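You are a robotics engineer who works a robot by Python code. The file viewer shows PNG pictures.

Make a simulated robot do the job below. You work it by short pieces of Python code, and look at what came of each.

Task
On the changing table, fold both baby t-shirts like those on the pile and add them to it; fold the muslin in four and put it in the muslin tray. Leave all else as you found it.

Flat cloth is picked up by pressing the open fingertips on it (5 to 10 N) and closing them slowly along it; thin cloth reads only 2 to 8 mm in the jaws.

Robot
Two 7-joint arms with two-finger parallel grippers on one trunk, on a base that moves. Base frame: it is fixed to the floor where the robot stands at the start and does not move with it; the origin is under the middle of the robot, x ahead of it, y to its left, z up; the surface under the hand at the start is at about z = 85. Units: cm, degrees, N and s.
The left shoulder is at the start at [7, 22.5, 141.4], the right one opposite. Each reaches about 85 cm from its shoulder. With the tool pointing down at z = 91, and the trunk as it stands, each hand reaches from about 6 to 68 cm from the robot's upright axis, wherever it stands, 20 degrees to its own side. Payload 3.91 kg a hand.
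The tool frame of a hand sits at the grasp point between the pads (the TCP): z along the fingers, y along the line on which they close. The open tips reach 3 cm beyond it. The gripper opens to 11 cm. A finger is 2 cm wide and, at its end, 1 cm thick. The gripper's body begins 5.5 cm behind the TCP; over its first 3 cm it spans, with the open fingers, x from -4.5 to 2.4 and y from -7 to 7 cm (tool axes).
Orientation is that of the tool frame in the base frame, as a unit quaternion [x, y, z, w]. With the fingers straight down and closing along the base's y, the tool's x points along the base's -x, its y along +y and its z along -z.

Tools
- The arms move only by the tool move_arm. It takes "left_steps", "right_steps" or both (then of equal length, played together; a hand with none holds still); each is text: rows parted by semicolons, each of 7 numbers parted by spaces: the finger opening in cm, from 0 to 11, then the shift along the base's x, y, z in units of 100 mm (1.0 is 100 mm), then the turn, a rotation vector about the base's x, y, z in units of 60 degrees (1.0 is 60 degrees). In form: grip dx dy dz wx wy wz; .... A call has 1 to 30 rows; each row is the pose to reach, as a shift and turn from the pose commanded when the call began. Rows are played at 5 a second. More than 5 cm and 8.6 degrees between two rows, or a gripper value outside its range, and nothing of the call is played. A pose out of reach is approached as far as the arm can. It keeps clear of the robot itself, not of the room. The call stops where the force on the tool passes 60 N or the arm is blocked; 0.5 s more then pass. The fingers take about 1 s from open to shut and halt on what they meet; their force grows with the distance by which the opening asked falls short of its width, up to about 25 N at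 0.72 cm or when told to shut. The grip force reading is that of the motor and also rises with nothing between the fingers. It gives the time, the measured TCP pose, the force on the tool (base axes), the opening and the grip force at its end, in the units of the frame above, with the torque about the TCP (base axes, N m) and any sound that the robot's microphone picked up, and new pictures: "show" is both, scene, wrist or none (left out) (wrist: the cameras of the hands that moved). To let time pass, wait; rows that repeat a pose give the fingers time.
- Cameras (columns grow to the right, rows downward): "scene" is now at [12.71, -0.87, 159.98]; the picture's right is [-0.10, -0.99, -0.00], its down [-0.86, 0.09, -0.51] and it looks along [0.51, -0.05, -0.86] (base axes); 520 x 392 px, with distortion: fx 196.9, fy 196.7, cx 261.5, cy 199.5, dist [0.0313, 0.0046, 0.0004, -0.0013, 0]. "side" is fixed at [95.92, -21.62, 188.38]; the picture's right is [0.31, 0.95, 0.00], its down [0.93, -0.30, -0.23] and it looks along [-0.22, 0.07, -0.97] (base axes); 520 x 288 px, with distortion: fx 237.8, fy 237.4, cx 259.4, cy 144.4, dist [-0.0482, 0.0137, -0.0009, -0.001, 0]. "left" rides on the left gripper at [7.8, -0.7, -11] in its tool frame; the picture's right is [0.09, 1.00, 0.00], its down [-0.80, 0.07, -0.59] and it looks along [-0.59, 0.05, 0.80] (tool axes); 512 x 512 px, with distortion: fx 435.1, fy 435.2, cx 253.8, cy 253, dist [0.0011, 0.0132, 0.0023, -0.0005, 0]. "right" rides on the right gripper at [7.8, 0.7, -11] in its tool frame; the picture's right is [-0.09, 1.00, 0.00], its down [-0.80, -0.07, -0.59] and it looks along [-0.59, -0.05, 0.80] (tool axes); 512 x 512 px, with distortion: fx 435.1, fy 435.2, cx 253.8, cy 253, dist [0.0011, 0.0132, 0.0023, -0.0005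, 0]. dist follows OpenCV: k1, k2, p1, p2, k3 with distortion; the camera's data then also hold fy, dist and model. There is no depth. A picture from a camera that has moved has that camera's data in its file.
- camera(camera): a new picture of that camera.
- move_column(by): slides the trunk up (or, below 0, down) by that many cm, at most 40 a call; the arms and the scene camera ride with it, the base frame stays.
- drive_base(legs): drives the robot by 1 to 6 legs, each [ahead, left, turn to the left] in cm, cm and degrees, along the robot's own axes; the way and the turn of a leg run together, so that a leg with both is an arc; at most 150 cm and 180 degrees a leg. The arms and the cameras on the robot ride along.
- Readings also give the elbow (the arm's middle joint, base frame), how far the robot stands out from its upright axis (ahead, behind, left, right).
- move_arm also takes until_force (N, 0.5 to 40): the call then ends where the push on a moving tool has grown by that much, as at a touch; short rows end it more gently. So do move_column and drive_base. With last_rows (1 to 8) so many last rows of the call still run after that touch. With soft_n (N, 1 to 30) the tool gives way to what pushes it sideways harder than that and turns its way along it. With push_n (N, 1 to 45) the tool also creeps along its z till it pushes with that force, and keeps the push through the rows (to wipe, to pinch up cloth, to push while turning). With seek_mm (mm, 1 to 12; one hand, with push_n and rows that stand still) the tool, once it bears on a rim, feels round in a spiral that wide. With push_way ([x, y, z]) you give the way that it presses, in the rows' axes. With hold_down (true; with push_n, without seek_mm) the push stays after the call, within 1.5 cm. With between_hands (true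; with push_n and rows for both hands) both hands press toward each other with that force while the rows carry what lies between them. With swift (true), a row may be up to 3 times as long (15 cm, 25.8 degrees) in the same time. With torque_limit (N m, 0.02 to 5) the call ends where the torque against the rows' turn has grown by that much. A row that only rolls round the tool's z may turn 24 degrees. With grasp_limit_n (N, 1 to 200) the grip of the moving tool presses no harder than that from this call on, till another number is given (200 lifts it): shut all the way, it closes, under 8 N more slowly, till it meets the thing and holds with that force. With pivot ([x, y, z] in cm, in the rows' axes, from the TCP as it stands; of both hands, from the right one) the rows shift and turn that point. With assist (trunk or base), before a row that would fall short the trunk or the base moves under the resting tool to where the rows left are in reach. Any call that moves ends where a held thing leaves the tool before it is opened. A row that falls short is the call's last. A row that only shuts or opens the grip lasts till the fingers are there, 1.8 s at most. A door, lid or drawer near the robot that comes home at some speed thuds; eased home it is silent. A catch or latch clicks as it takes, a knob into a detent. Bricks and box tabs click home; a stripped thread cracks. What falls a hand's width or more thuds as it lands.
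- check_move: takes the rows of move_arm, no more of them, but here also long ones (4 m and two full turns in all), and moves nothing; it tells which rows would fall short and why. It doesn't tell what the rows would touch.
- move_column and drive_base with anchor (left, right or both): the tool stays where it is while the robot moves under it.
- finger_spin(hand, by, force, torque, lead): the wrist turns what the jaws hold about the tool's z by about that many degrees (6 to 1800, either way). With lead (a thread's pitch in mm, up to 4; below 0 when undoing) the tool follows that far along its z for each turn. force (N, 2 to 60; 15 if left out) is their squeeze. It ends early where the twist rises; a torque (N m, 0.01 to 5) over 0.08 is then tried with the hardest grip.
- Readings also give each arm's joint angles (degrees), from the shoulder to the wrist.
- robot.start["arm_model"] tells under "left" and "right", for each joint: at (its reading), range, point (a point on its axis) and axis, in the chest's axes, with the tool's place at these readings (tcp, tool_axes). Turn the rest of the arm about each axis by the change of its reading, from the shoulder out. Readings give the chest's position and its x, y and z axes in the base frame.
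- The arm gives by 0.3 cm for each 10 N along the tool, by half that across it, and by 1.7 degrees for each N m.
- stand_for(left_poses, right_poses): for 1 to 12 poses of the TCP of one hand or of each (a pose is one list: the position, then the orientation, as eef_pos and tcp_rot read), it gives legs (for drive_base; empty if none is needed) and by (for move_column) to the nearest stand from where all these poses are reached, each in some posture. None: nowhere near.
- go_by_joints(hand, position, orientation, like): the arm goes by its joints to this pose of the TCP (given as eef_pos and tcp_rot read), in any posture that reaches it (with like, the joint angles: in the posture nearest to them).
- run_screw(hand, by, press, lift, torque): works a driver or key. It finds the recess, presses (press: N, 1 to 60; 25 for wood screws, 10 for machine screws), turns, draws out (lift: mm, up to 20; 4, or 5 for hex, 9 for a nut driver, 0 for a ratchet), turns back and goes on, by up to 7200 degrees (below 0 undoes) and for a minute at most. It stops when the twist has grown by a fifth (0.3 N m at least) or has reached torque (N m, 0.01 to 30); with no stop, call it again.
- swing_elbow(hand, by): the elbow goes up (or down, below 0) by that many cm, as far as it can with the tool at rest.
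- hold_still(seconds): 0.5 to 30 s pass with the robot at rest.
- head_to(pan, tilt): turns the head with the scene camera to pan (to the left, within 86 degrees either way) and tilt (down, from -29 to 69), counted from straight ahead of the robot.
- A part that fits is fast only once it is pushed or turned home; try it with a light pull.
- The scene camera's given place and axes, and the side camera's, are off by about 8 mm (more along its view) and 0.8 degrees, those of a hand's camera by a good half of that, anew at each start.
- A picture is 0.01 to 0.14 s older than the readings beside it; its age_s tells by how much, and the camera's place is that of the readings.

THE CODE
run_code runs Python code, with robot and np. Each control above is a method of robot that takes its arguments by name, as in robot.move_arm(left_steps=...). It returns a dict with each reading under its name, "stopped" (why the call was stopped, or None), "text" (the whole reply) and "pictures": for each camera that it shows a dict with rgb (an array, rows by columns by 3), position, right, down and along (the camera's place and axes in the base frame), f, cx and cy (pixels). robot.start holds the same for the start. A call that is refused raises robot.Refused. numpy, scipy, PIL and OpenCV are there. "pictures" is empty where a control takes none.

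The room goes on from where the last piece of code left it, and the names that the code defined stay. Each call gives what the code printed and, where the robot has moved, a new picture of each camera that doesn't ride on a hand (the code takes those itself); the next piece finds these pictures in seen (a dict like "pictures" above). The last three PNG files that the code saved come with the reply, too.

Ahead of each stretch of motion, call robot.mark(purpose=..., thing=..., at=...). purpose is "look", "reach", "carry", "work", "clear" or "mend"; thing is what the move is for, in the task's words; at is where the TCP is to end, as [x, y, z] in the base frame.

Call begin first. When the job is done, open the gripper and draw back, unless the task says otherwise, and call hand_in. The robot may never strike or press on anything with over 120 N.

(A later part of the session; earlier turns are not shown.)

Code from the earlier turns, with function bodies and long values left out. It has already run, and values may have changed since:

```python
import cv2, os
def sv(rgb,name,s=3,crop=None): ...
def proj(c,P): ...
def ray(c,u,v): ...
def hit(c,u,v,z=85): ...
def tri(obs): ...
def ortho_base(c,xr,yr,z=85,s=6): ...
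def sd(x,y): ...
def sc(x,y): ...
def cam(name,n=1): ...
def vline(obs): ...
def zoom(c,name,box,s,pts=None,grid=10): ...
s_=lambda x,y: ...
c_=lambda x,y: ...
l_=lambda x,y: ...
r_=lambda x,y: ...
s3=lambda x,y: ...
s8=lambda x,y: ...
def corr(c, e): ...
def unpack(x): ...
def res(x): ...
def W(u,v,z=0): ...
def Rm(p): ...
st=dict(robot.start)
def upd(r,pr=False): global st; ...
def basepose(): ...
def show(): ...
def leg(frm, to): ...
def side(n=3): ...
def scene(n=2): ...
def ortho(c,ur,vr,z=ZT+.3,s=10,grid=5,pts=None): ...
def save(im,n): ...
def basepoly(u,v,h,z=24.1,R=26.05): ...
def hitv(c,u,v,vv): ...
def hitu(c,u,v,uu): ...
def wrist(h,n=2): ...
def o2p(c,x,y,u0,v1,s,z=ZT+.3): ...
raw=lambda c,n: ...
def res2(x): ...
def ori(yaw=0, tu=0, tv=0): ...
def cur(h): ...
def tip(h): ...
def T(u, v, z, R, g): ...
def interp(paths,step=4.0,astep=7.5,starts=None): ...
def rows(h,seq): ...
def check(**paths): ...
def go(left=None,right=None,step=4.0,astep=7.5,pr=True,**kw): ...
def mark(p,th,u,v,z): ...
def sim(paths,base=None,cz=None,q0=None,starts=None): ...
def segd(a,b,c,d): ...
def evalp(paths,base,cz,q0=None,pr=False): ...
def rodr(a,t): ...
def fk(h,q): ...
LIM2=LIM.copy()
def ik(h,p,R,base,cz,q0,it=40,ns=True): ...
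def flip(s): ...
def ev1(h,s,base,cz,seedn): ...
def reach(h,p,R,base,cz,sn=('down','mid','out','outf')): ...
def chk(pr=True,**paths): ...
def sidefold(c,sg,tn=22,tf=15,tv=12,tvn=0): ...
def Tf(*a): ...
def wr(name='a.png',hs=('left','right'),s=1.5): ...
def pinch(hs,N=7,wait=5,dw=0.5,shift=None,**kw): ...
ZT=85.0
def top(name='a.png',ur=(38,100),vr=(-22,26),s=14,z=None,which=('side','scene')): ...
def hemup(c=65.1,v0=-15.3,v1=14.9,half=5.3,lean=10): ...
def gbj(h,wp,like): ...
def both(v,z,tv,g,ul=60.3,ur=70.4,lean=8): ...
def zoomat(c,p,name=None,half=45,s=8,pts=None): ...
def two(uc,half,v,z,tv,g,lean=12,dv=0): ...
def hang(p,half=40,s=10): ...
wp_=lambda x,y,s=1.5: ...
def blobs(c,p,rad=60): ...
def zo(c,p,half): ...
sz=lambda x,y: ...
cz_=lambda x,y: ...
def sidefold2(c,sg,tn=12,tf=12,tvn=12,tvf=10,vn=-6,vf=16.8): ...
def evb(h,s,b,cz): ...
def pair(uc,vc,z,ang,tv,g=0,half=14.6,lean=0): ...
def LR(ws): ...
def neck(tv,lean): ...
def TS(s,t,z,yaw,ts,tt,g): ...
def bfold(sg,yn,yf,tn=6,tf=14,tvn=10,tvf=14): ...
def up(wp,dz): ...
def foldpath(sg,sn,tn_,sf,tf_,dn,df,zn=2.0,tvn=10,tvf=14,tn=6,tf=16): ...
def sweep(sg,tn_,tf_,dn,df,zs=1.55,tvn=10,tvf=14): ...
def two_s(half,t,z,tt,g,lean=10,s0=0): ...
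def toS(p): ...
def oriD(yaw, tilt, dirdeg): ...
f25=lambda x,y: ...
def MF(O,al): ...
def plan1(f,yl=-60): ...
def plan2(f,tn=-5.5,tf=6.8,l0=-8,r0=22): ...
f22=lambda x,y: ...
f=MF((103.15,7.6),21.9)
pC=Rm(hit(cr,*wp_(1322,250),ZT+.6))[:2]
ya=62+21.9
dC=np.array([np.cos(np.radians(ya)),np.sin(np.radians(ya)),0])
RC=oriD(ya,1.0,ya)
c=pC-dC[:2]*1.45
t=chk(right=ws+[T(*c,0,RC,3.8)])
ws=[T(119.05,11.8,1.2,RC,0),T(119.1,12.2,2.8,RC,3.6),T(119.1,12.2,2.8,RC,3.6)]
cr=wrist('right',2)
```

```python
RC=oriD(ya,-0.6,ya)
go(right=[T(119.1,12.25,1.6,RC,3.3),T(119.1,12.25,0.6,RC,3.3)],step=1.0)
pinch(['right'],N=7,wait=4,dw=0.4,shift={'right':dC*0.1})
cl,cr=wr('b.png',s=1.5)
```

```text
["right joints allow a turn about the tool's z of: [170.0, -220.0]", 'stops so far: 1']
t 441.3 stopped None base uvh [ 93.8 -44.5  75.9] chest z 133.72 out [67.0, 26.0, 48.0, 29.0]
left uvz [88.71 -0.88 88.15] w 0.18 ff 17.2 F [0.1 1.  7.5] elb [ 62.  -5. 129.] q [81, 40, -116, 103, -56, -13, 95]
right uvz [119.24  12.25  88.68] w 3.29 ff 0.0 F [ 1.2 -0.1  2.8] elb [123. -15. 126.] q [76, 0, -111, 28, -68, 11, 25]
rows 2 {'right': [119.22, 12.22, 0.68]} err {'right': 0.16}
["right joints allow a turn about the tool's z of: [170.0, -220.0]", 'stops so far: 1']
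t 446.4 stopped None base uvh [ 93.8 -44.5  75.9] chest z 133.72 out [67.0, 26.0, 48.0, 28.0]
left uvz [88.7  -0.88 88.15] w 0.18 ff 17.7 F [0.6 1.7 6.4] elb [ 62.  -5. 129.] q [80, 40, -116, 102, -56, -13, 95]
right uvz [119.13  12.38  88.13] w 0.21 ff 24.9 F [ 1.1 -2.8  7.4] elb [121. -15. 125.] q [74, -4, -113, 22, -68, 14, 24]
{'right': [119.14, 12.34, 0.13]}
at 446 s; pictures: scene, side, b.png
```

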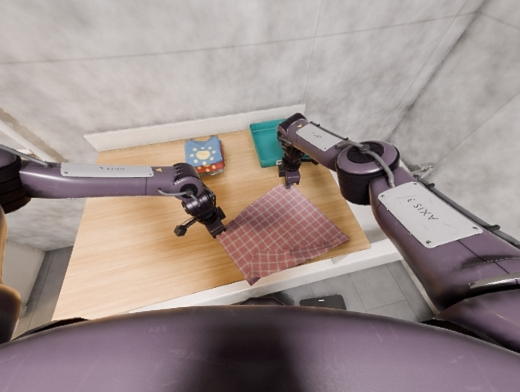

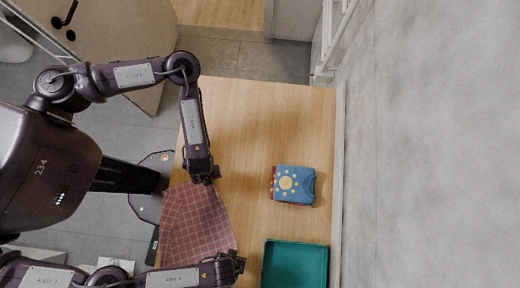

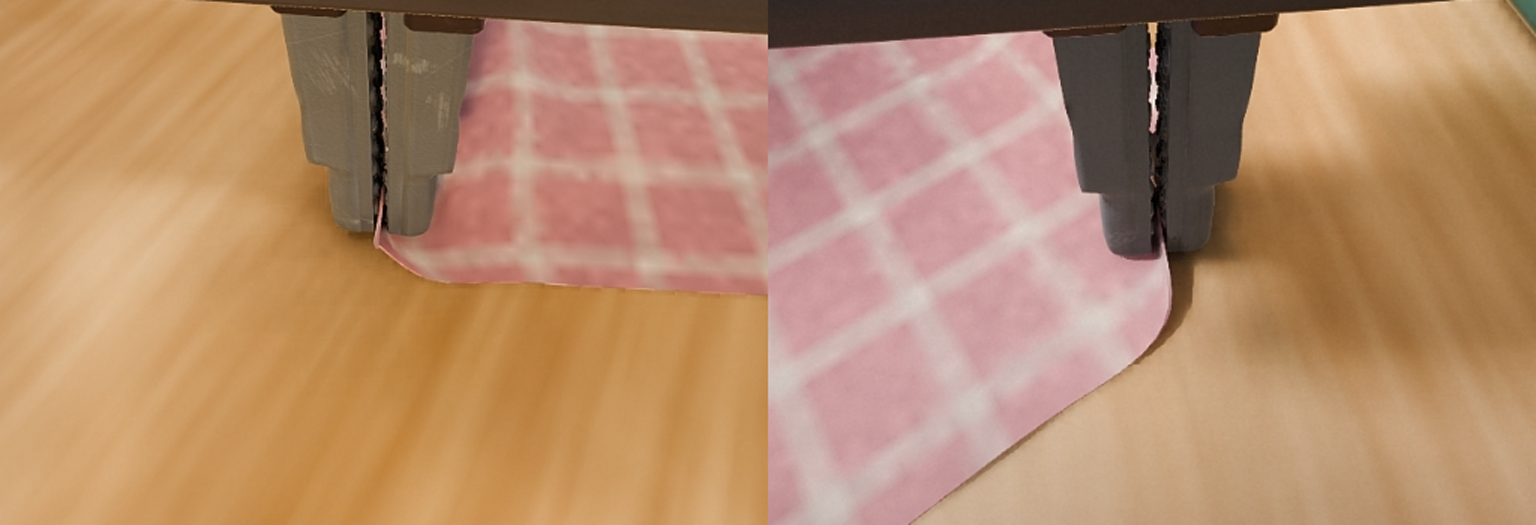

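```python
f=MF((103.15,7.6),23.5)
hw=16.3
wl=[f(-16.45,-2.2,2.5,-90,5,0),f(-hw,-3,12,-88,14,3),f(-hw,-3,22,-84,22,8),f(-hw,-2,29,-80,25,12)]
wrr=[f(16.45,-2.2,2.5,64,-1,1),f(hw,-3,12,70,-4,10),f(hw,-3,21.5,76,-6,20),f(hw,-2,28,80,-6,27)]
print([round(float(np.linalg.norm((a[0]+a[1].apply([0,0,3]))-(b[0]+b[1].apply([0,0,3])))),1) for a,b in zip(wl,wrr)], np.linalg.norm(tip('left')-tip('right')))
t=chk(left=wl,right=wrr)
if t.startswith('every'):
    mark('mend','muslin (hang it out)',119,12,38)
    go(left=wl,right=wrr,step=[1.3,2.5,2.8,2.5])
    if not st['stopped']: upd(robot.move_column(by=10),1)
    C3,S3,cl,cr=hang((103,6,106),half=70,s=5)
```

```text
[32.9, 32.6, 32.6, 32.6] 32.97649441440118
every row is in reach
["left joints allow a turn about the tool's z of: [290.0, -40.0]", "right joints allow a turn about the tool's z of: [150.0, -220.0]", 'stops so far: 1']
t 450.3 stopped None base uvh [ 93.8 -44.5  75.9] chest z 133.55 out [64.0, 26.0, 55.0, 47.0]
left uvz [ 88.04  -1.87 116.41] w 0.18 ff 17.4 F [ 0.9 -1.1  0.9] elb [ 52. -13. 138.] q [111, 65, -94, 142, -75, -5, 125]
right uvz [119.73  11.08 115.49] w 0.21 ff 25.1 F [ 2.3 -1.4  0.8] elb [141. -24. 136.] q [96, 41, -89, 89, -67, 5, 23]
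rows 13 {'left': [88.94, -0.82, 28.75], 'right': [118.89, 12.22, 27.84]} err {'left': 0.26, 'right': 0.18}
t 452.4 stopped None base uvh [ 93.8 -44.5  75.9] chest z 143.68 out [64.0, 26.0, 55.0, 47.0]
left uvz [ 88.07  -1.8  126.36] w 0.18 ff 16.7 F [0.3 2.  0.9] elb [ 52. -13. 149.] q [112, 65, -96, 142, -74, -5, 125]
right uvz [119.77  11.11 125.46] w 0.21 ff 25.2 F [ 1.7 -1.3  1.2] elb [141. -24. 146.] q [96, 41, -89, 89, -67, 5, 23]
at 454 s; pictures: scene, side, a.png, b.png
```

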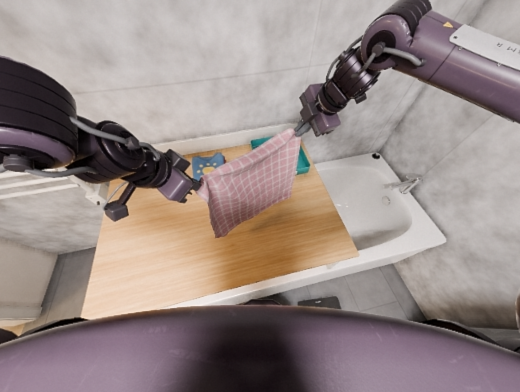

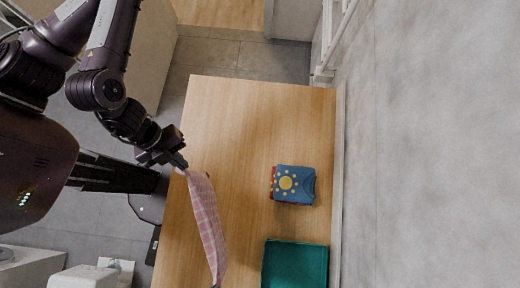

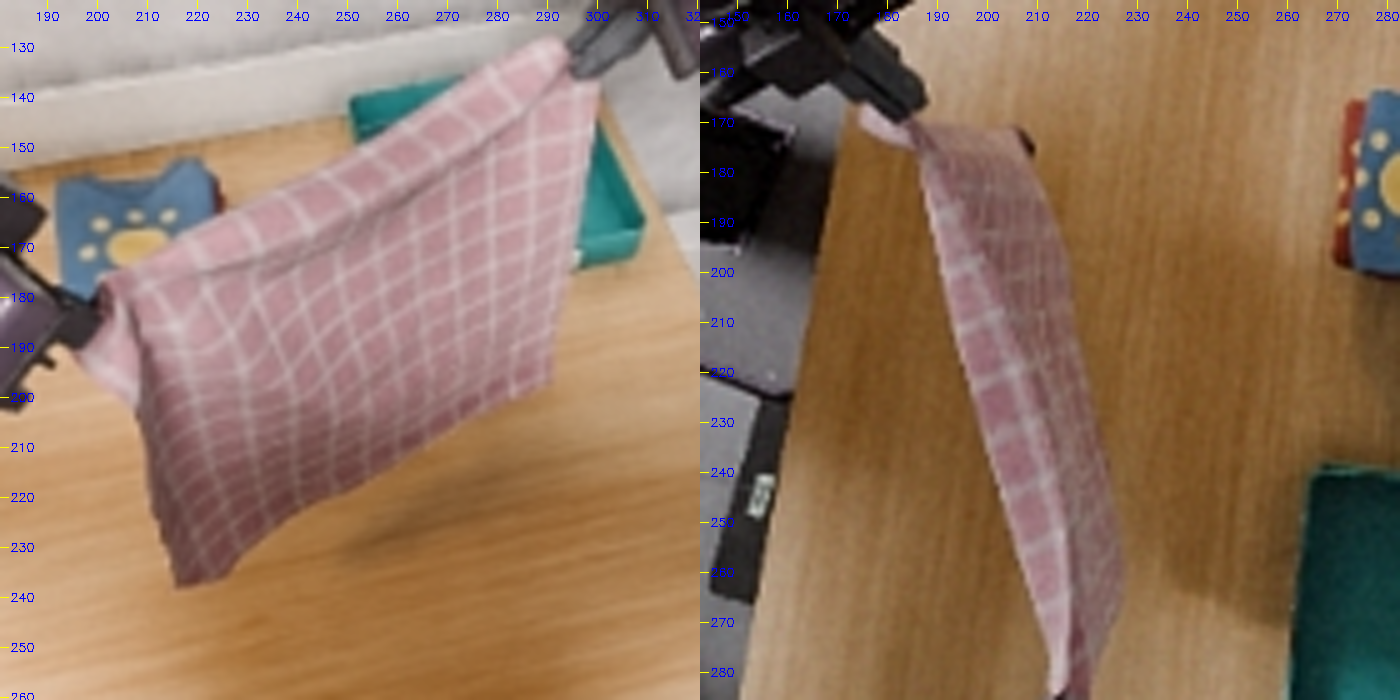

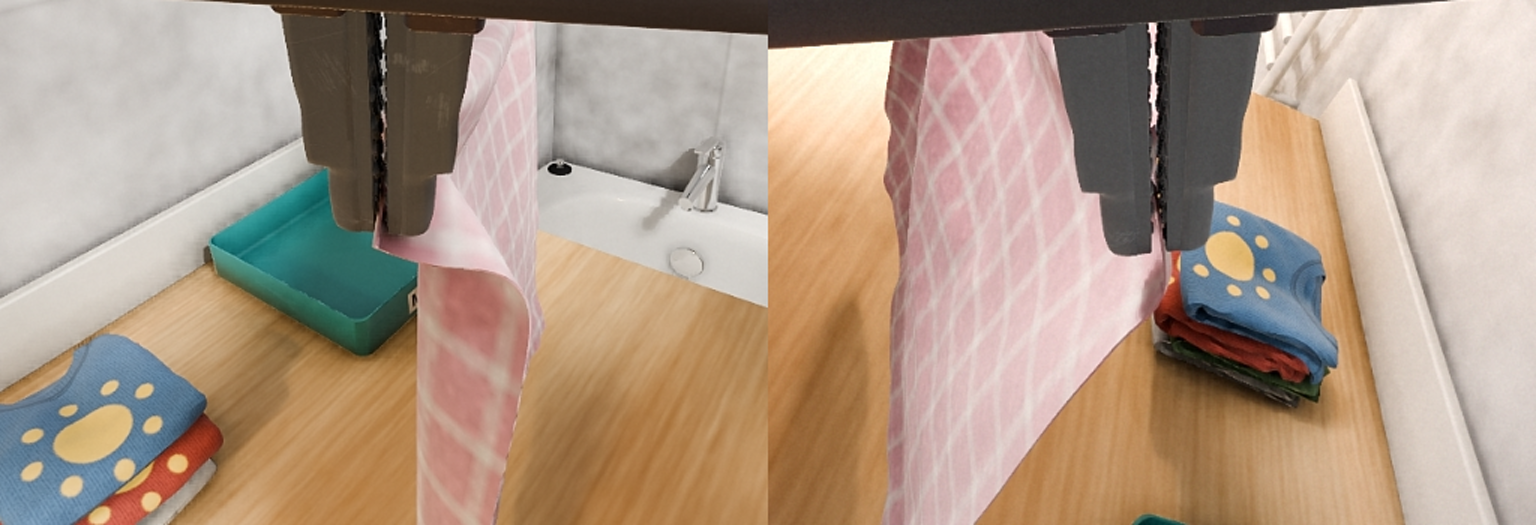

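```python
cc=scene(6); cr=wrist('right',2); cl=wrist('left',2)
z=zoom(cc,None,(235,170,305,230),14)
lab=cv2.cvtColor(z,cv2.COLOR_RGB2LAB); lab[...,0]=cv2.createCLAHE(2.5,(3,3)).apply(lab[...,0]); save(cv2.cvtColor(lab,cv2.COLOR_LAB2RGB),'a.png')
save(np.hstack([cv2.resize(c['rgb'][::-1,::-1],None,fx=1.5,fy=1.5,interpolation=cv2.INTER_CUBIC) for c in (cl,cr)]),'b.png')
for px in ((291,197),(216,238)):
    d=Rm(ray(cc,*px)); o=Rm(cc['position']); n=np.array([-np.sin(np.radians(23.5)),np.cos(np.radians(23.5)),0]); p0=np.array([103.15,7.6,0])-2*n
    print(px,(o+d*((p0-o)@n)/(d@n)-[0,0,ZT]).round(1))
```

```text
(291, 197) [123.   14.   -2.3]
(216, 238) [86.9 -1.6  6.2]
at 454 s; pictures: a.png, b.png
```

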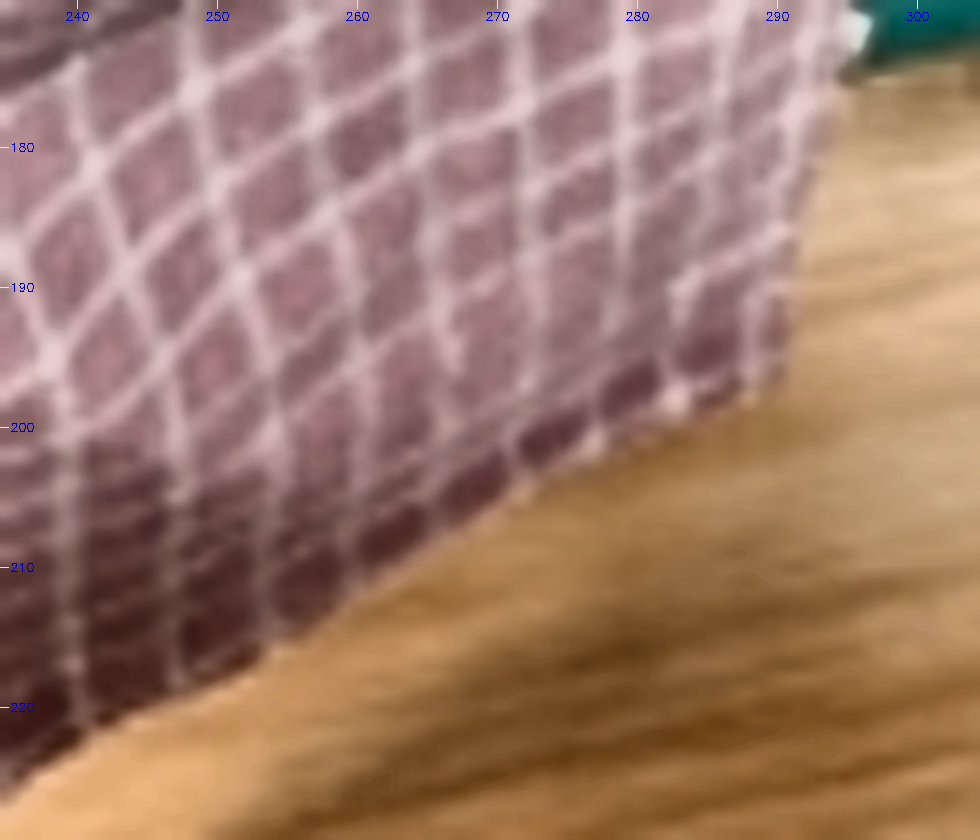

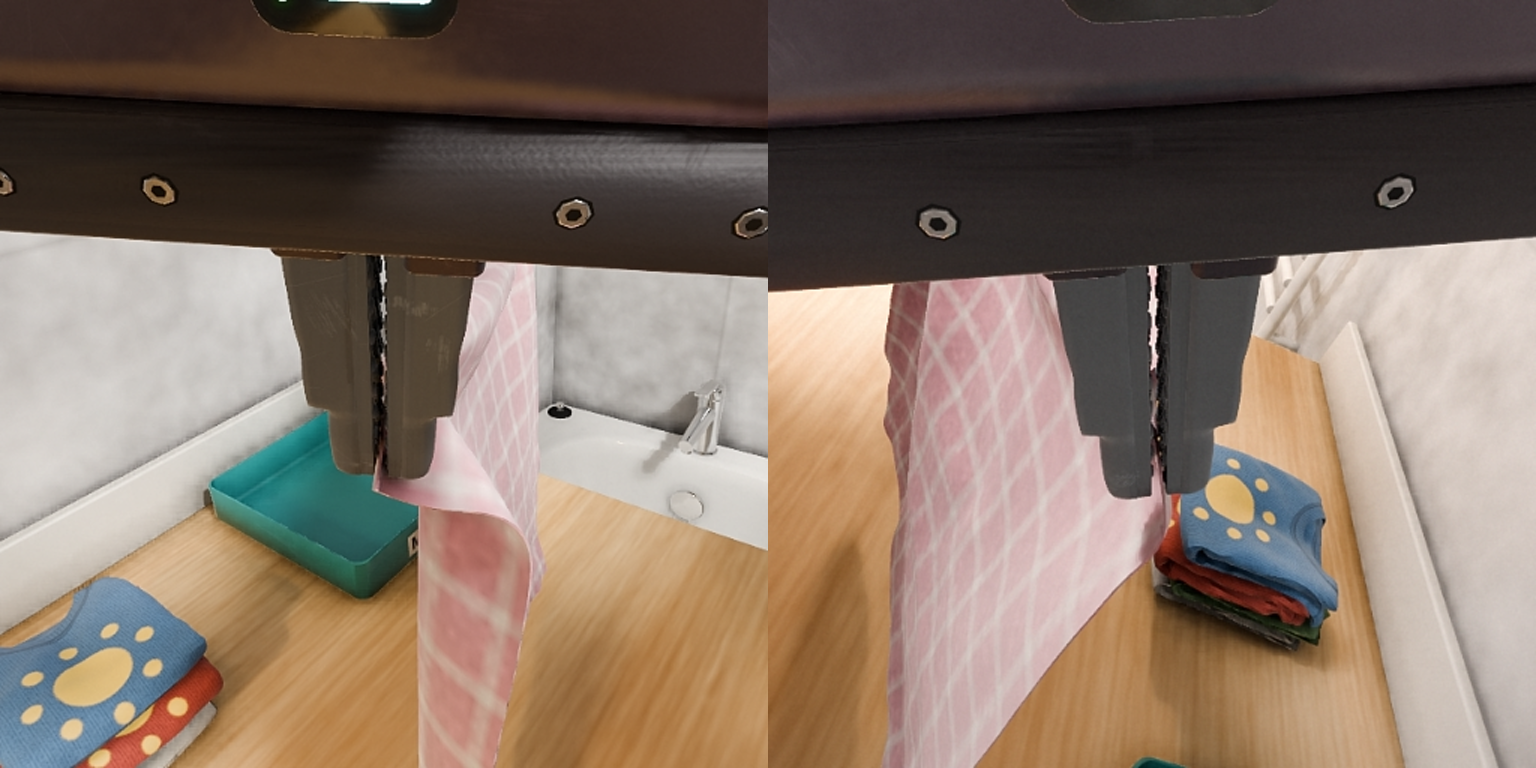

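```python
f=MF((109.3,-5.6),24)
hw=16.3
wl=[f(-hw,6,39,-80,27,6),f(-hw,1.8,38.5,-80,29,2),f(-hw,2.2,36.5,-80,29,2),f(-hw,4,34,-80,28,4),f(-hw,9,28.8,-80,26,8),f(-hw,15.5,22,-80,22,13),f(-hw,21,16,-80,18,18),f(-hw,22.3,14.2,-80,17,19)]
wrr=[f(hw,6,38,80,-7,22),f(hw,1.8,37.4,80,-8,19),f(hw,2.2,35.4,80,-8,19),f(hw,4,32.9,80,-8,20),f(hw,9,27.7,80,-7,23),f(hw,15.5,20.9,80,-5,27),f(hw,21,14.9,80,-3,31),f(hw,22.3,13.1,80,-3,32)]
sim({'left':wl,'right':wrr})
t=chk(left=wl,right=wrr)
```

```text
l [ 91.  -8. 127.] err 2.1 [ 94  58 -75 142 -81   0 133] elb [ 54.  -9. 146.] wr [ 85. -10. 144.]
l [ 92. -11. 126.] err 3.7 [ 90  53 -72 142 -81   2 137] elb [ 56.  -8. 144.] wr [ 87. -11. 144.]
l [ 92. -11. 124.] err 3.4 [ 82  54 -70 142 -81  -4 133] elb [ 56.  -8. 142.] wr [ 86. -11. 141.]
l [ 92.  -9. 122.] err 2.5 [ 74  56 -68 142 -81 -12 129] elb [ 55.  -9. 139.] wr [ 85. -11. 138.]
l [ 90.  -5. 116.] err 0.0 [ 78  64 -87 140 -67 -25 117] elb [ 52. -12. 141.] wr [ 83. -11. 133.]
l [ 87.   1. 110.] err 0.0 [ 74  63 -95 126 -56 -32 101] elb [ 52. -12. 139.] wr [ 83.  -6. 127.]
l [ 85.   6. 104.] err 0.0 [ 69  58 -98 113 -48 -36  90] elb [ 54. -10. 137.] wr [ 82.  -2. 121.]
l [ 85.   7. 102.] err 0.0 [  68   57 -100  109  -45  -37   87] elb [ 55. -10. 137.] wr [ 82.  -1. 119.]
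r [123.   6. 126.] err 0.0 [ 114   46 -112   98  -60   17   29] elb [142. -28. 152.] wr [127.   0. 143.]
r [124.   2. 125.] err 0.0 [ 120   50 -119  104  -59   20   29] elb [143. -31. 153.] wr [129.  -3. 143.]
r [124.   2. 123.] err 0.0 [ 118   49 -120  103  -57   18   29] elb [143. -30. 153.] wr [129.  -2. 141.]
r [123.   4. 121.] err 0.0 [ 114   47 -120  100  -53   16   29] elb [142. -28. 152.] wr [128.  -1. 138.]
r [121.   8. 115.] err 0.0 [ 105   39 -121   92  -44   12   28] elb [140. -24. 149.] wr [126.   2. 133.]
r [119.  14. 109.] err 0.0 [  94   28 -121   76  -34    8   27] elb [136. -20. 145.] wr [124.   7. 125.]
r [116.  19. 102.] err 0.0 [  84   17 -122   58  -26    8   24] elb [131. -17. 140.] wr [121.  10. 119.]
r [116.  20. 101.] err 0.0 [  80   13 -122   51  -24   10   23] elb [129. -16. 138.] wr [121.  11. 117.]
left hand would fall short: row 1, 2, 3, 4, 5 (row 1: joint 4, 5 at its end (1 is at the shoulder); short by 3.3 cm and 3.0 degrees; another posture of the arm reaches the last pose; with assist the robot looks for a place from which the rows are in reach)
at 454 s; pictures: scene, side
```

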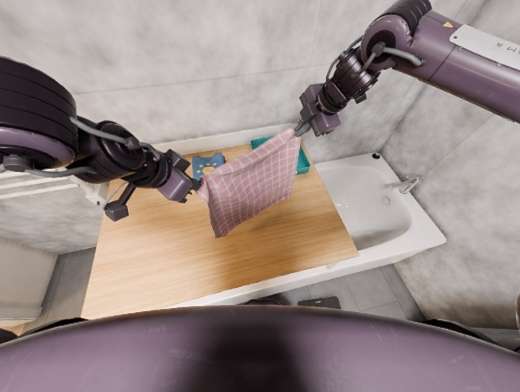

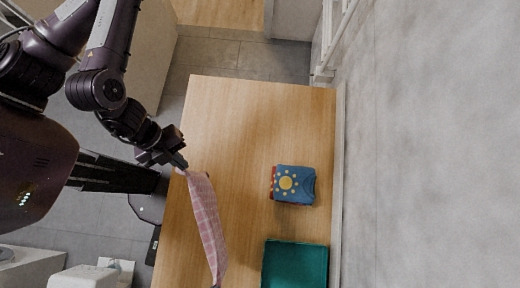

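```python
for yl in (-70,-85,-100):
  for ts_ in (5,12,20):
    for t0 in (-12,-4,4):
        wl=[f(-hw,6,39,yl,(ts_+25)/2,(t0+12)/2),f(-hw,2.2,38.5,yl,ts_,t0),f(-hw,2.5,36.5,yl,ts_,t0),f(-hw,4.2,34,yl,ts_,t0+2),f(-hw,9,28.8,yl,ts_+3,t0/2+5)]
        q=st['left_joint angles']; worst=0;mg=99
        for p,R,g in wl:
            q,e,Pj=ik('left',p,R,basepose(),143.7,q); worst=max(worst,e); mg=min(mg,np.minimum(q-LIM2[:,0],LIM2[:,1]-q).min())
        if worst<.3: print(yl,ts_,t0,round(worst,1),round(mg),q.round())
```

```text
-70 5 -12 0.0 6 [ 117.   43. -122.  128.  -60.    5.  140.]
-70 5 -4 0.0 4 [ 118.   40. -123.  130.  -61.    1.  143.]
-70 5 4 0.0 2 [ 119.   37. -124.  131.  -62.   -2.  147.]
-70 12 -12 0.0 3 [ 113.   52. -119.  132.  -59.   -2.  135.]
-70 12 -4 0.0 2 [ 114.   49. -120.  134.  -60.   -6.  138.]
-70 20 -12 0.0 2 [ 104.   63. -112.  135.  -56.   -9.  127.]
-85 5 -12 0.0 5 [ 117.   43. -122.  128.  -60.    5.  125.]
-85 5 -4 0.0 4 [ 118.   40. -123.  130.  -61.    1.  128.]
-85 5 4 0.0 2 [ 119.   37. -124.  131.  -62.   -2.  132.]
-85 12 -12 0.0 3 [ 113.   52. -119.  132.  -59.   -2.  120.]
-85 12 -4 0.0 2 [ 114.   49. -120.  134.  -60.   -6.  123.]
-85 20 -12 0.0 2 [ 104.   63. -112.  135.  -56.   -9.  112.]
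-100 5 -12 0.0 5 [ 117.   43. -122.  128.  -60.    5.  110.]
-100 5 -4 0.0 4 [ 118.   40. -123.  130.  -61.    1.  113.]
-100 5 4 0.0 2 [ 119.   37. -124.  131.  -62.   -2.  117.]
-100 12 -12 0.0 3 [ 113.   52. -119.  132.  -59.   -2.  105.]
-100 12 -4 0.0 2 [ 114.   49. -120.  134.  -60.   -6.  108.]
-100 20 -12 0.0 2 [ 104.   63. -112.  135.  -56.   -9.   97.]
at 454 s; pictures: none, as the robot has not moved
```

```python
wl=[f(-hw,7,39,-82,14,-2),f(-hw,3,38.6,-84,5,-10),f(-hw,3.2,36.6,-84,5,-10),f(-hw,4.8,34,-84,6,-7),f(-hw,9.6,28.8,-84,9,1),f(-hw,16,22,-84,12,10),f(-hw,21.4,16,-84,14,17),f(-hw,22.6,14.2,-84,14,19)]
wrr=[f(hw,7,38,80,-7,23),f(hw,3,37.5,80,-8,20),f(hw,3.2,35.5,80,-8,20),f(hw,4.8,32.9,80,-8,21),f(hw,9.6,27.7,80,-7,23),f(hw,16,20.9,80,-5,27),f(hw,21.4,14.9,80,-3,31),f(hw,22.6,13.1,80,-3,32)]
t=chk(left=wl,right=wrr)
if t.startswith('every'):
    mark('work','muslin (lay and fold in half)',115,21.7,13)
    go(left=wl,right=wrr,step=[1.8,1.2,1.0,1.6,2.4,2.5,2.5,2.3],astep=5)
    cs=side(3); cc=scene(3)
    save(np.hstack([ortho(cs,(80,134),(-22,26),z=ZT+.3,s=13),ortho(cc,(80,134),(-22,26),z=ZT+.3,s=13)]),'a.png')
    cl,cr=wr('b.png')
```

```text
every row is in reach
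["left joints allow a turn about the tool's z of: [280.0, -90.0]", "right joints allow a turn about the tool's z of: [270.0, -210.0]", 'stops so far: 1']
t 459.2 stopped None base uvh [ 93.8 -44.5  75.9] chest z 143.62 out [72.0, 26.0, 52.0, 36.0]
left uvz [ 84.93   7.1  102.03] w 0.18 ff 17.0 F [ 1.1  0.5 -0.3] elb [ 58.  -7. 143.] q [90, 49, -125, 110, -42, -31, 96]
right uvz [115.72  20.24 100.67] w 0.21 ff 24.6 F [ 0.2 -1.2  2. ] elb [131. -18. 135.] q [73, 16, -102, 51, -34, 2, 8]
rows 25 {'left': [85.18, 8.28, 14.28], 'right': [114.94, 21.64, 13.13]} err {'left': 0.17, 'right': 0.08}
at 460 s; pictures: scene, side, a.png, b.png
```

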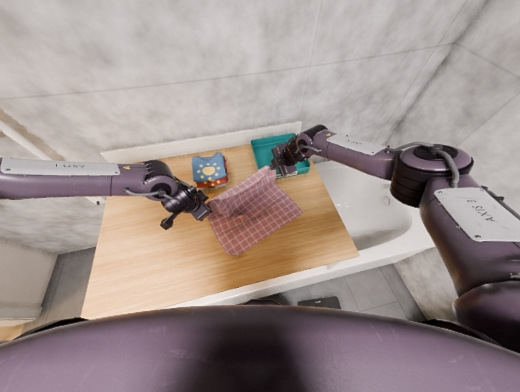

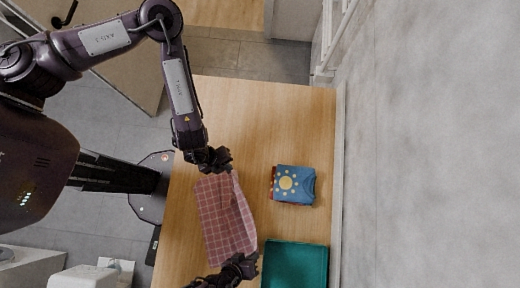

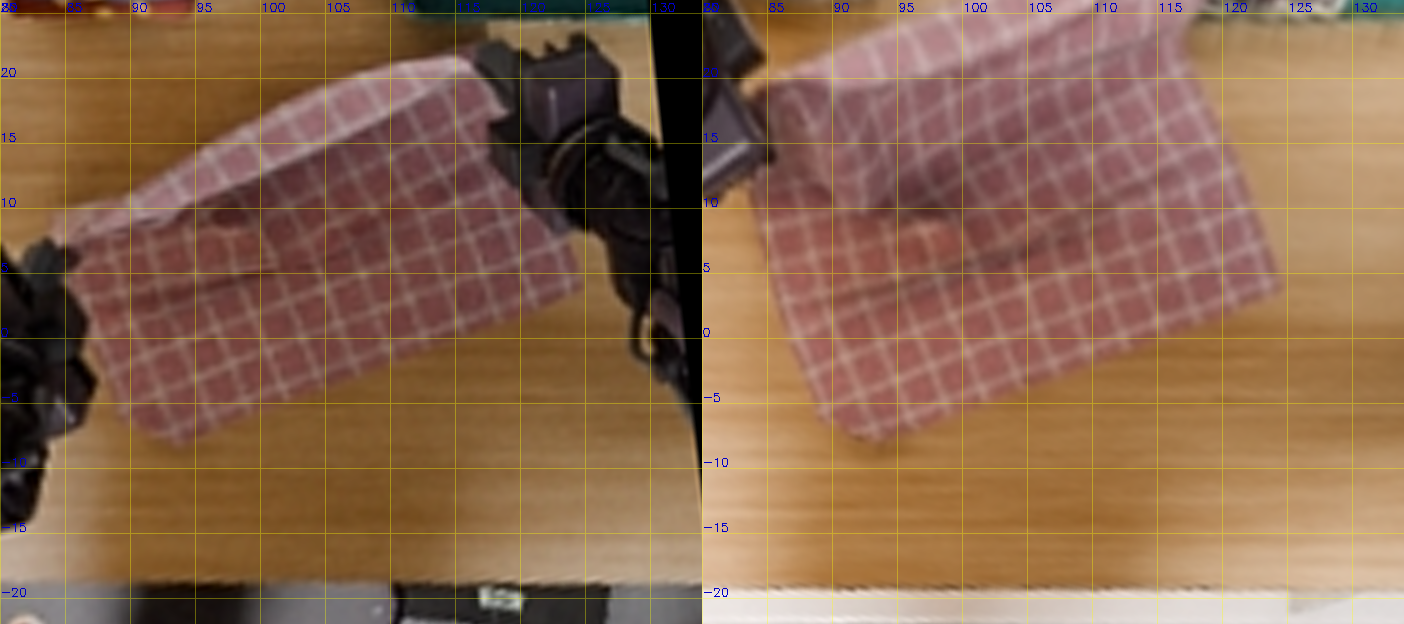

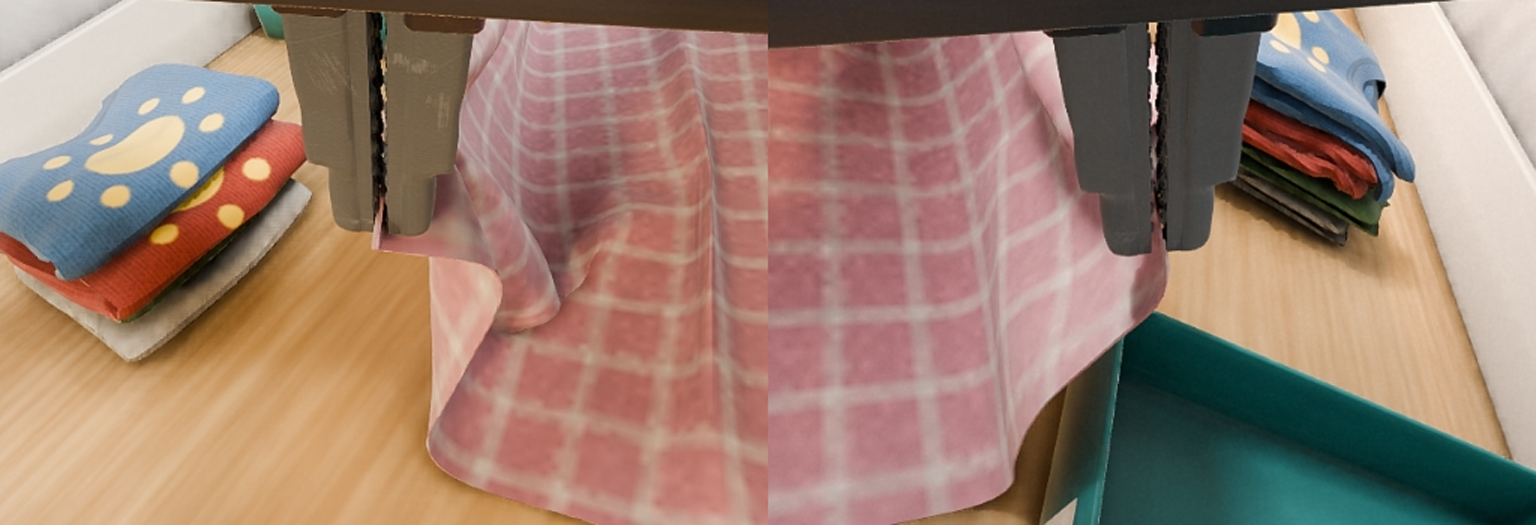

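```python
cs=side(8); cc=scene(8); cl=wrist('left',2)
def enh(z,c=2.5):
    lab=cv2.cvtColor(z,cv2.COLOR_RGB2LAB); lab[...,0]=cv2.createCLAHE(c,(3,3)).apply(lab[...,0]); return cv2.cvtColor(lab,cv2.COLOR_LAB2RGB)
save(np.hstack([enh(ortho(cs,(82,104),(-14,10),z=ZT+.3,s=32,grid=2)),enh(ortho(cc,(82,104),(-14,10),z=ZT+.3,s=32,grid=2))]),'a.png')
save(cv2.resize(cl['rgb'][::-1,::-1],None,fx=2,fy=2,interpolation=cv2.INTER_CUBIC),'b.png')
```

```text
at 460 s; pictures: a.png, b.png
```

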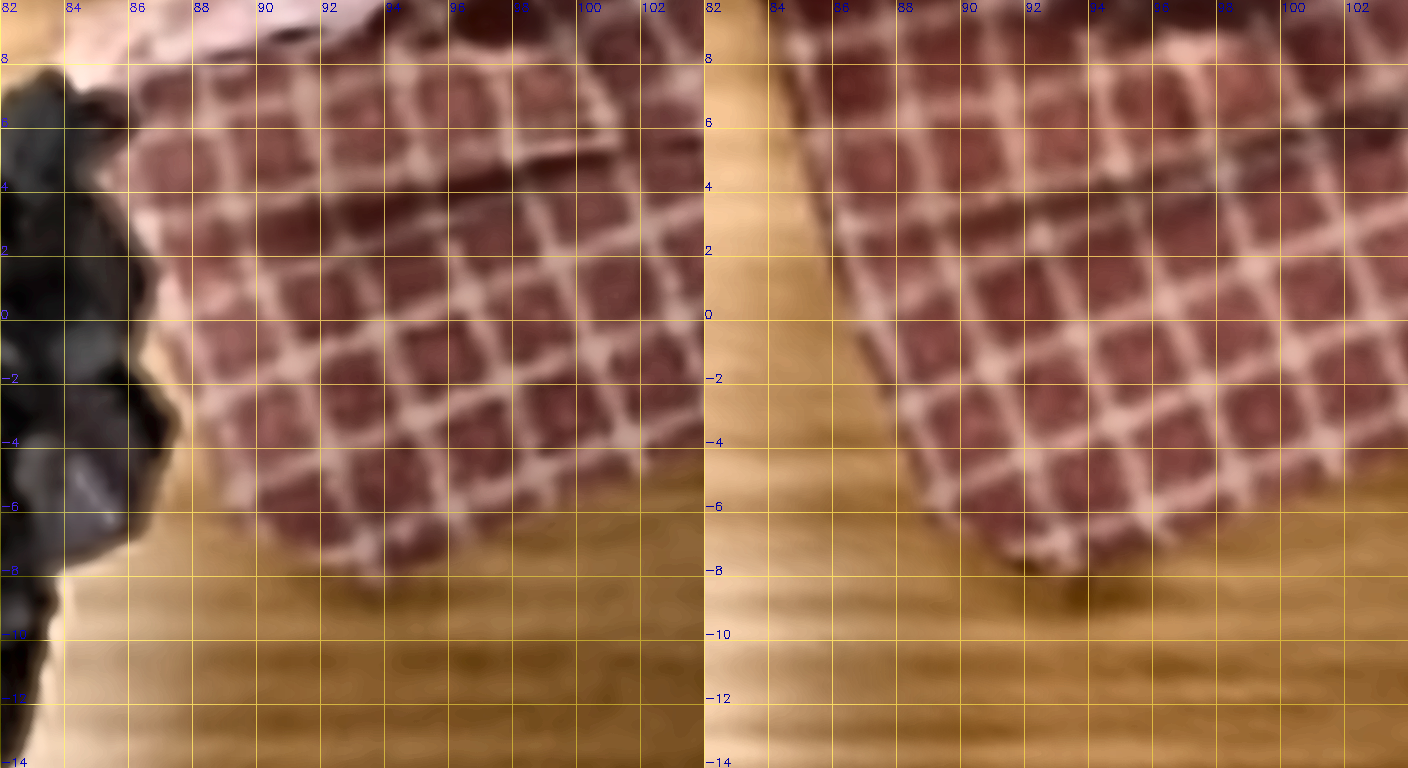

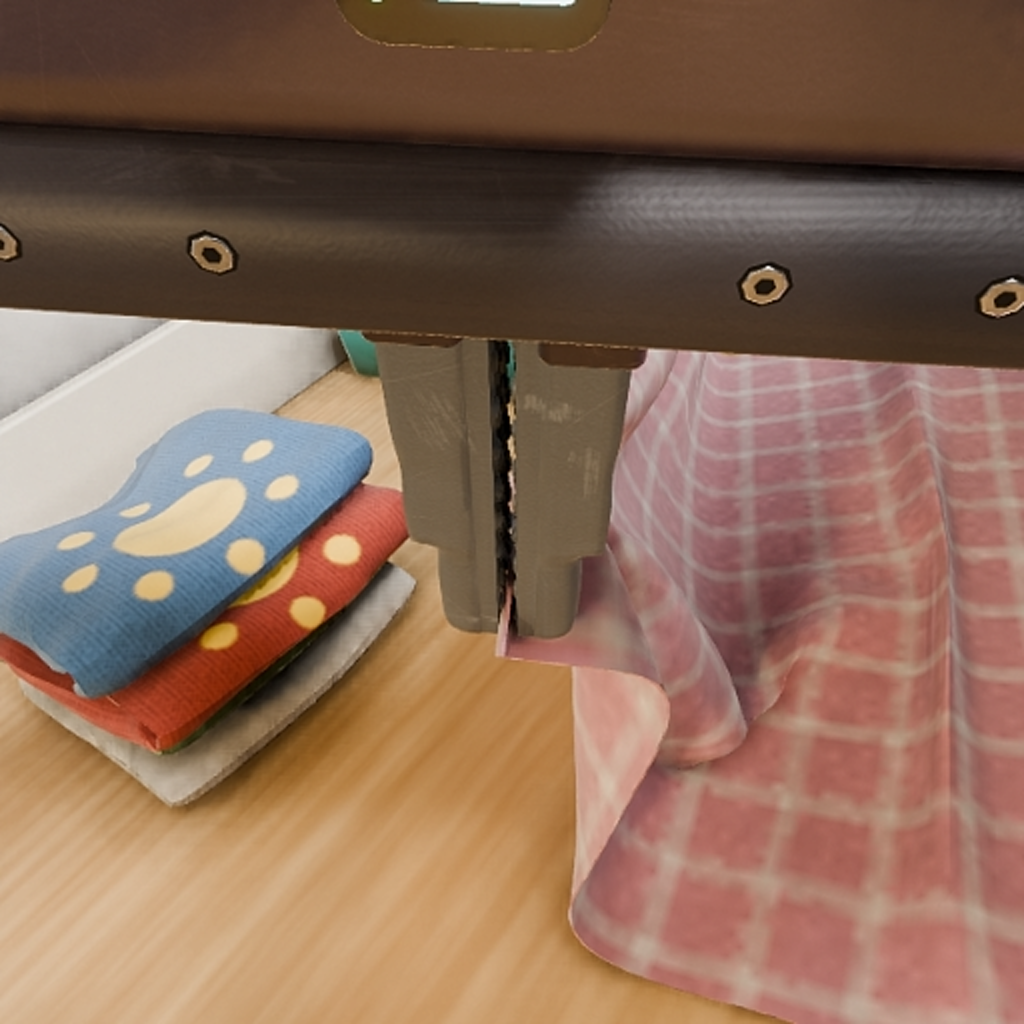

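```python
f=MF((107.45,-2.6),21.05)
wl=[f(-16.8,18.6,13.0,-84,14,20),f(-16.7,15,12.6,-86,14,22),f(-16.6,11,10.2,-88,13,25),f(-16.5,7,6.6,-90,12,28),f(-16.45,4,3.6,-90,12,30)]
wrr=[f(15.8,20.2,11.7,82,-3,32),f(16,16.5,11.6,86,-4,32),f(16.1,12.4,9.7,90,-5,32),f(16.25,8.4,6.4,94,-6,32),f(16.3,5.4,3.6,96,-6,32)]
print([round(float(np.linalg.norm((a[0]+a[1].apply([0,0,3]))-(b[0]+b[1].apply([0,0,3])))),1) for a,b in zip(wl,wrr)])
t=chk(left=wl+[f(-16.45,1.4,1.2,-90,12,32)],right=wrr+[f(16.3,2.8,1.2,96,-6,32)])
if t.startswith('every'):
    mark('work','muslin (fold in half)',121.7,5.9,1.3)
    go(left=wl,right=wrr,step=1.8)
    cs=side(3); cc=scene(3)
    save(np.hstack([ortho(cs,(80,134),(-18,26),z=ZT+.3,s=14),ortho(cc,(80,134),(-18,26),z=ZT+.3,s=14)]),'a.png')
    cl,cr=wr('b.png')
```

```text
[32.7, 32.7, 32.7, 32.8, 32.8]
every row is in reach
["left joints allow a turn about the tool's z of: [300.0, -250.0]", "right joints allow a turn about the tool's z of: [290.0, -190.0]", 'stops so far: 1']
t 463.0 stopped None base uvh [ 93.8 -44.5  75.9] chest z 143.64 out [60.0, 26.0, 42.0, 46.0]
left uvz [90.71 -6.33 91.16] w 0.18 ff 16.7 F [ 1.4 -0.1  2.6] elb [ 68.  -6. 131.] q [65, 27, -126, 105, -40, -65, 102]
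right uvz [121.67   6.92  91.13] w 0.21 ff 24.6 F [ 2.4 -1.6  1.1] elb [139. -25. 132.] q [65, 36, -111, 72, -18, -3, -7]
rows 14 {'left': [90.74, -4.73, 3.62], 'right': [120.82, 8.28, 3.6]} err {'left': 0.08, 'right': 0.1}
at 463 s; pictures: scene, side, a.png, b.png
```

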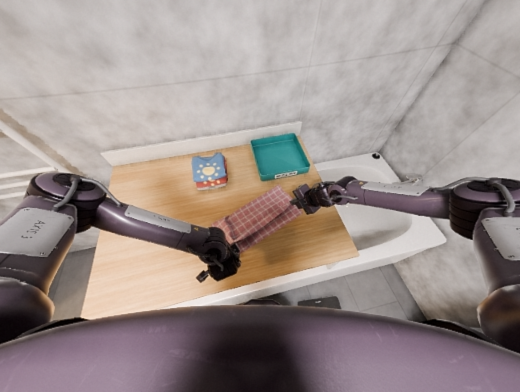

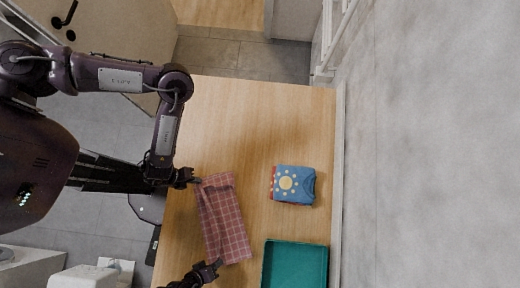

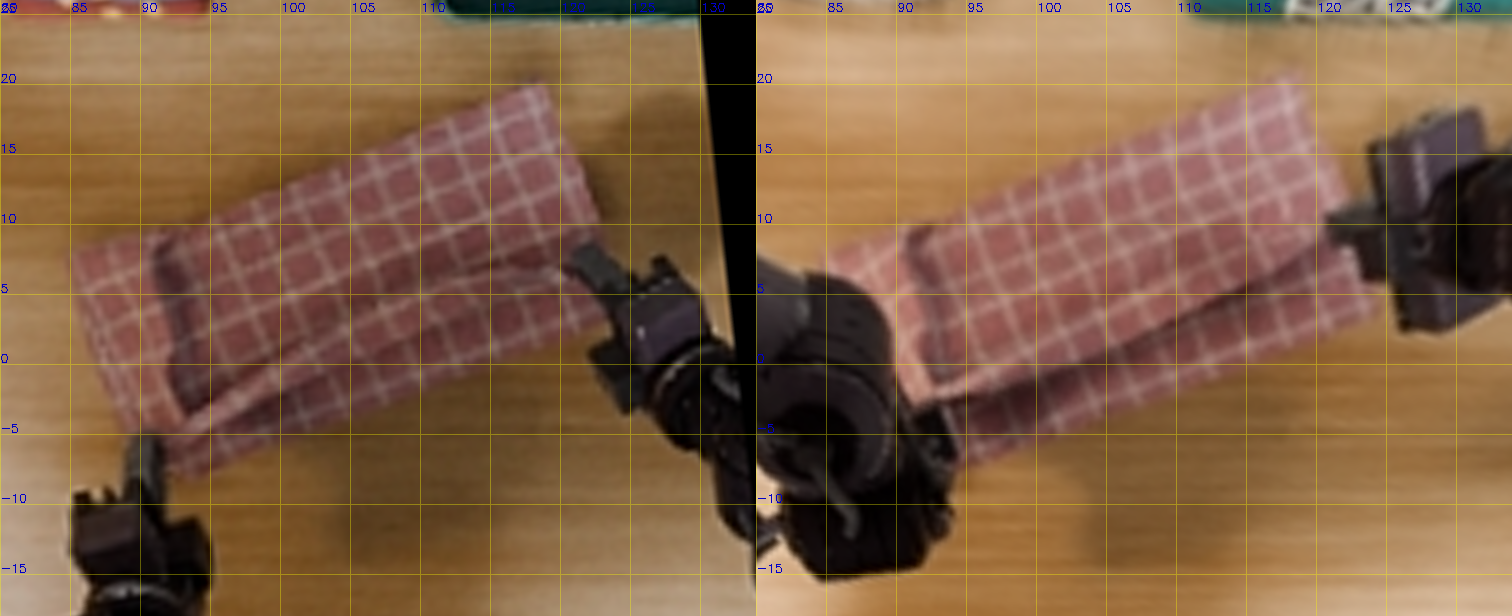

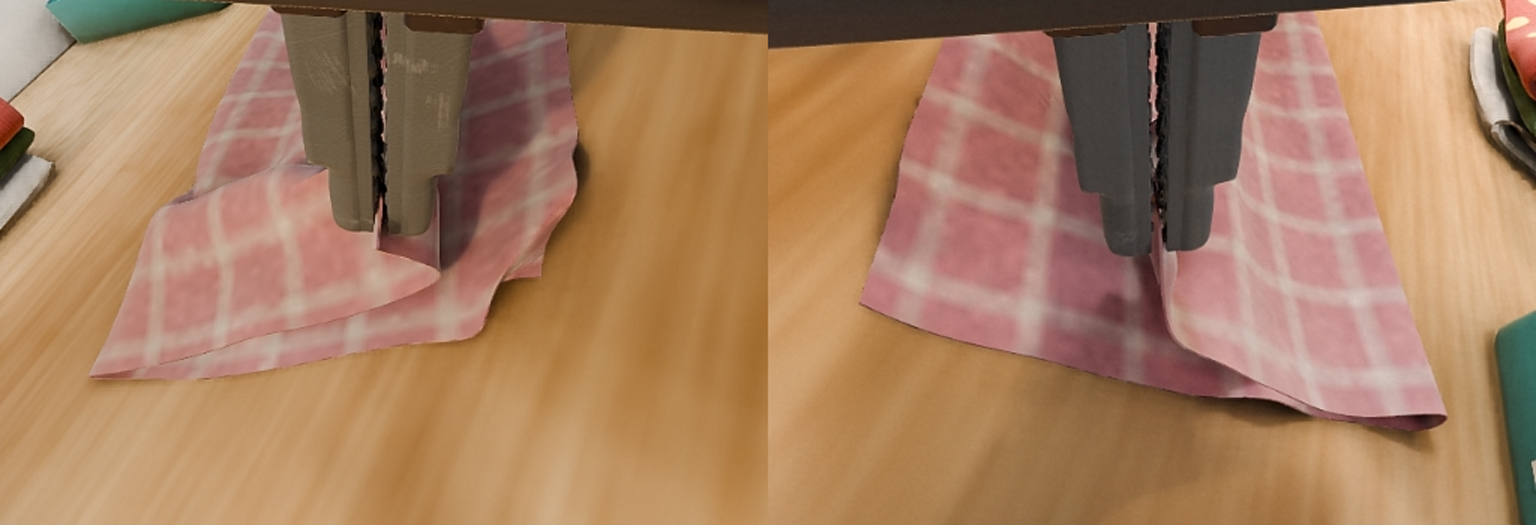

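```python
wl=[f(-16.55,2.6,2.4,-90,12,31),f(-16.6,1.5,1.3,-90,12,32)]
wrr=[f(16.35,4.3,2.4,96,-6,32),f(16.4,3.3,1.3,96,-6,32)]
go(left=wl,right=wrr,step=0.9)
cs=side(3); cc=scene(3)
save(np.hstack([ortho(cs,(80,134),(-18,26),z=ZT+.5,s=14),ortho(cc,(80,134),(-18,26),z=ZT+.5,s=14)]),'a.png')
cl,cr=wr('b.png')
```

```text
["left joints allow a turn about the tool's z of: [310.0, -240.0]", "right joints allow a turn about the tool's z of: [290.0, -180.0]", 'stops so far: 1']
t 465.2 stopped None base uvh [ 93.8 -44.5  75.9] chest z 143.64 out [58.0, 26.0, 40.0, 47.0]
left uvz [91.49 -8.84 88.79] w 0.18 ff 17.5 F [1.8 0.4 0.9] elb [ 70.  -7. 128.] q [60, 23, -127, 100, -39, -70, 102]
right uvz [122.36   5.01  88.91] w 0.21 ff 24.6 F [ 1.2 -1.4  2.8] elb [139. -26. 131.] q [62, 37, -112, 72, -14, -3, -9]
rows 5 {'left': [91.47, -7.15, 1.31], 'right': [121.52, 6.4, 1.39]} err {'left': 0.06, 'right': 0.1}
at 465 s; pictures: scene, side, a.png, b.png
```

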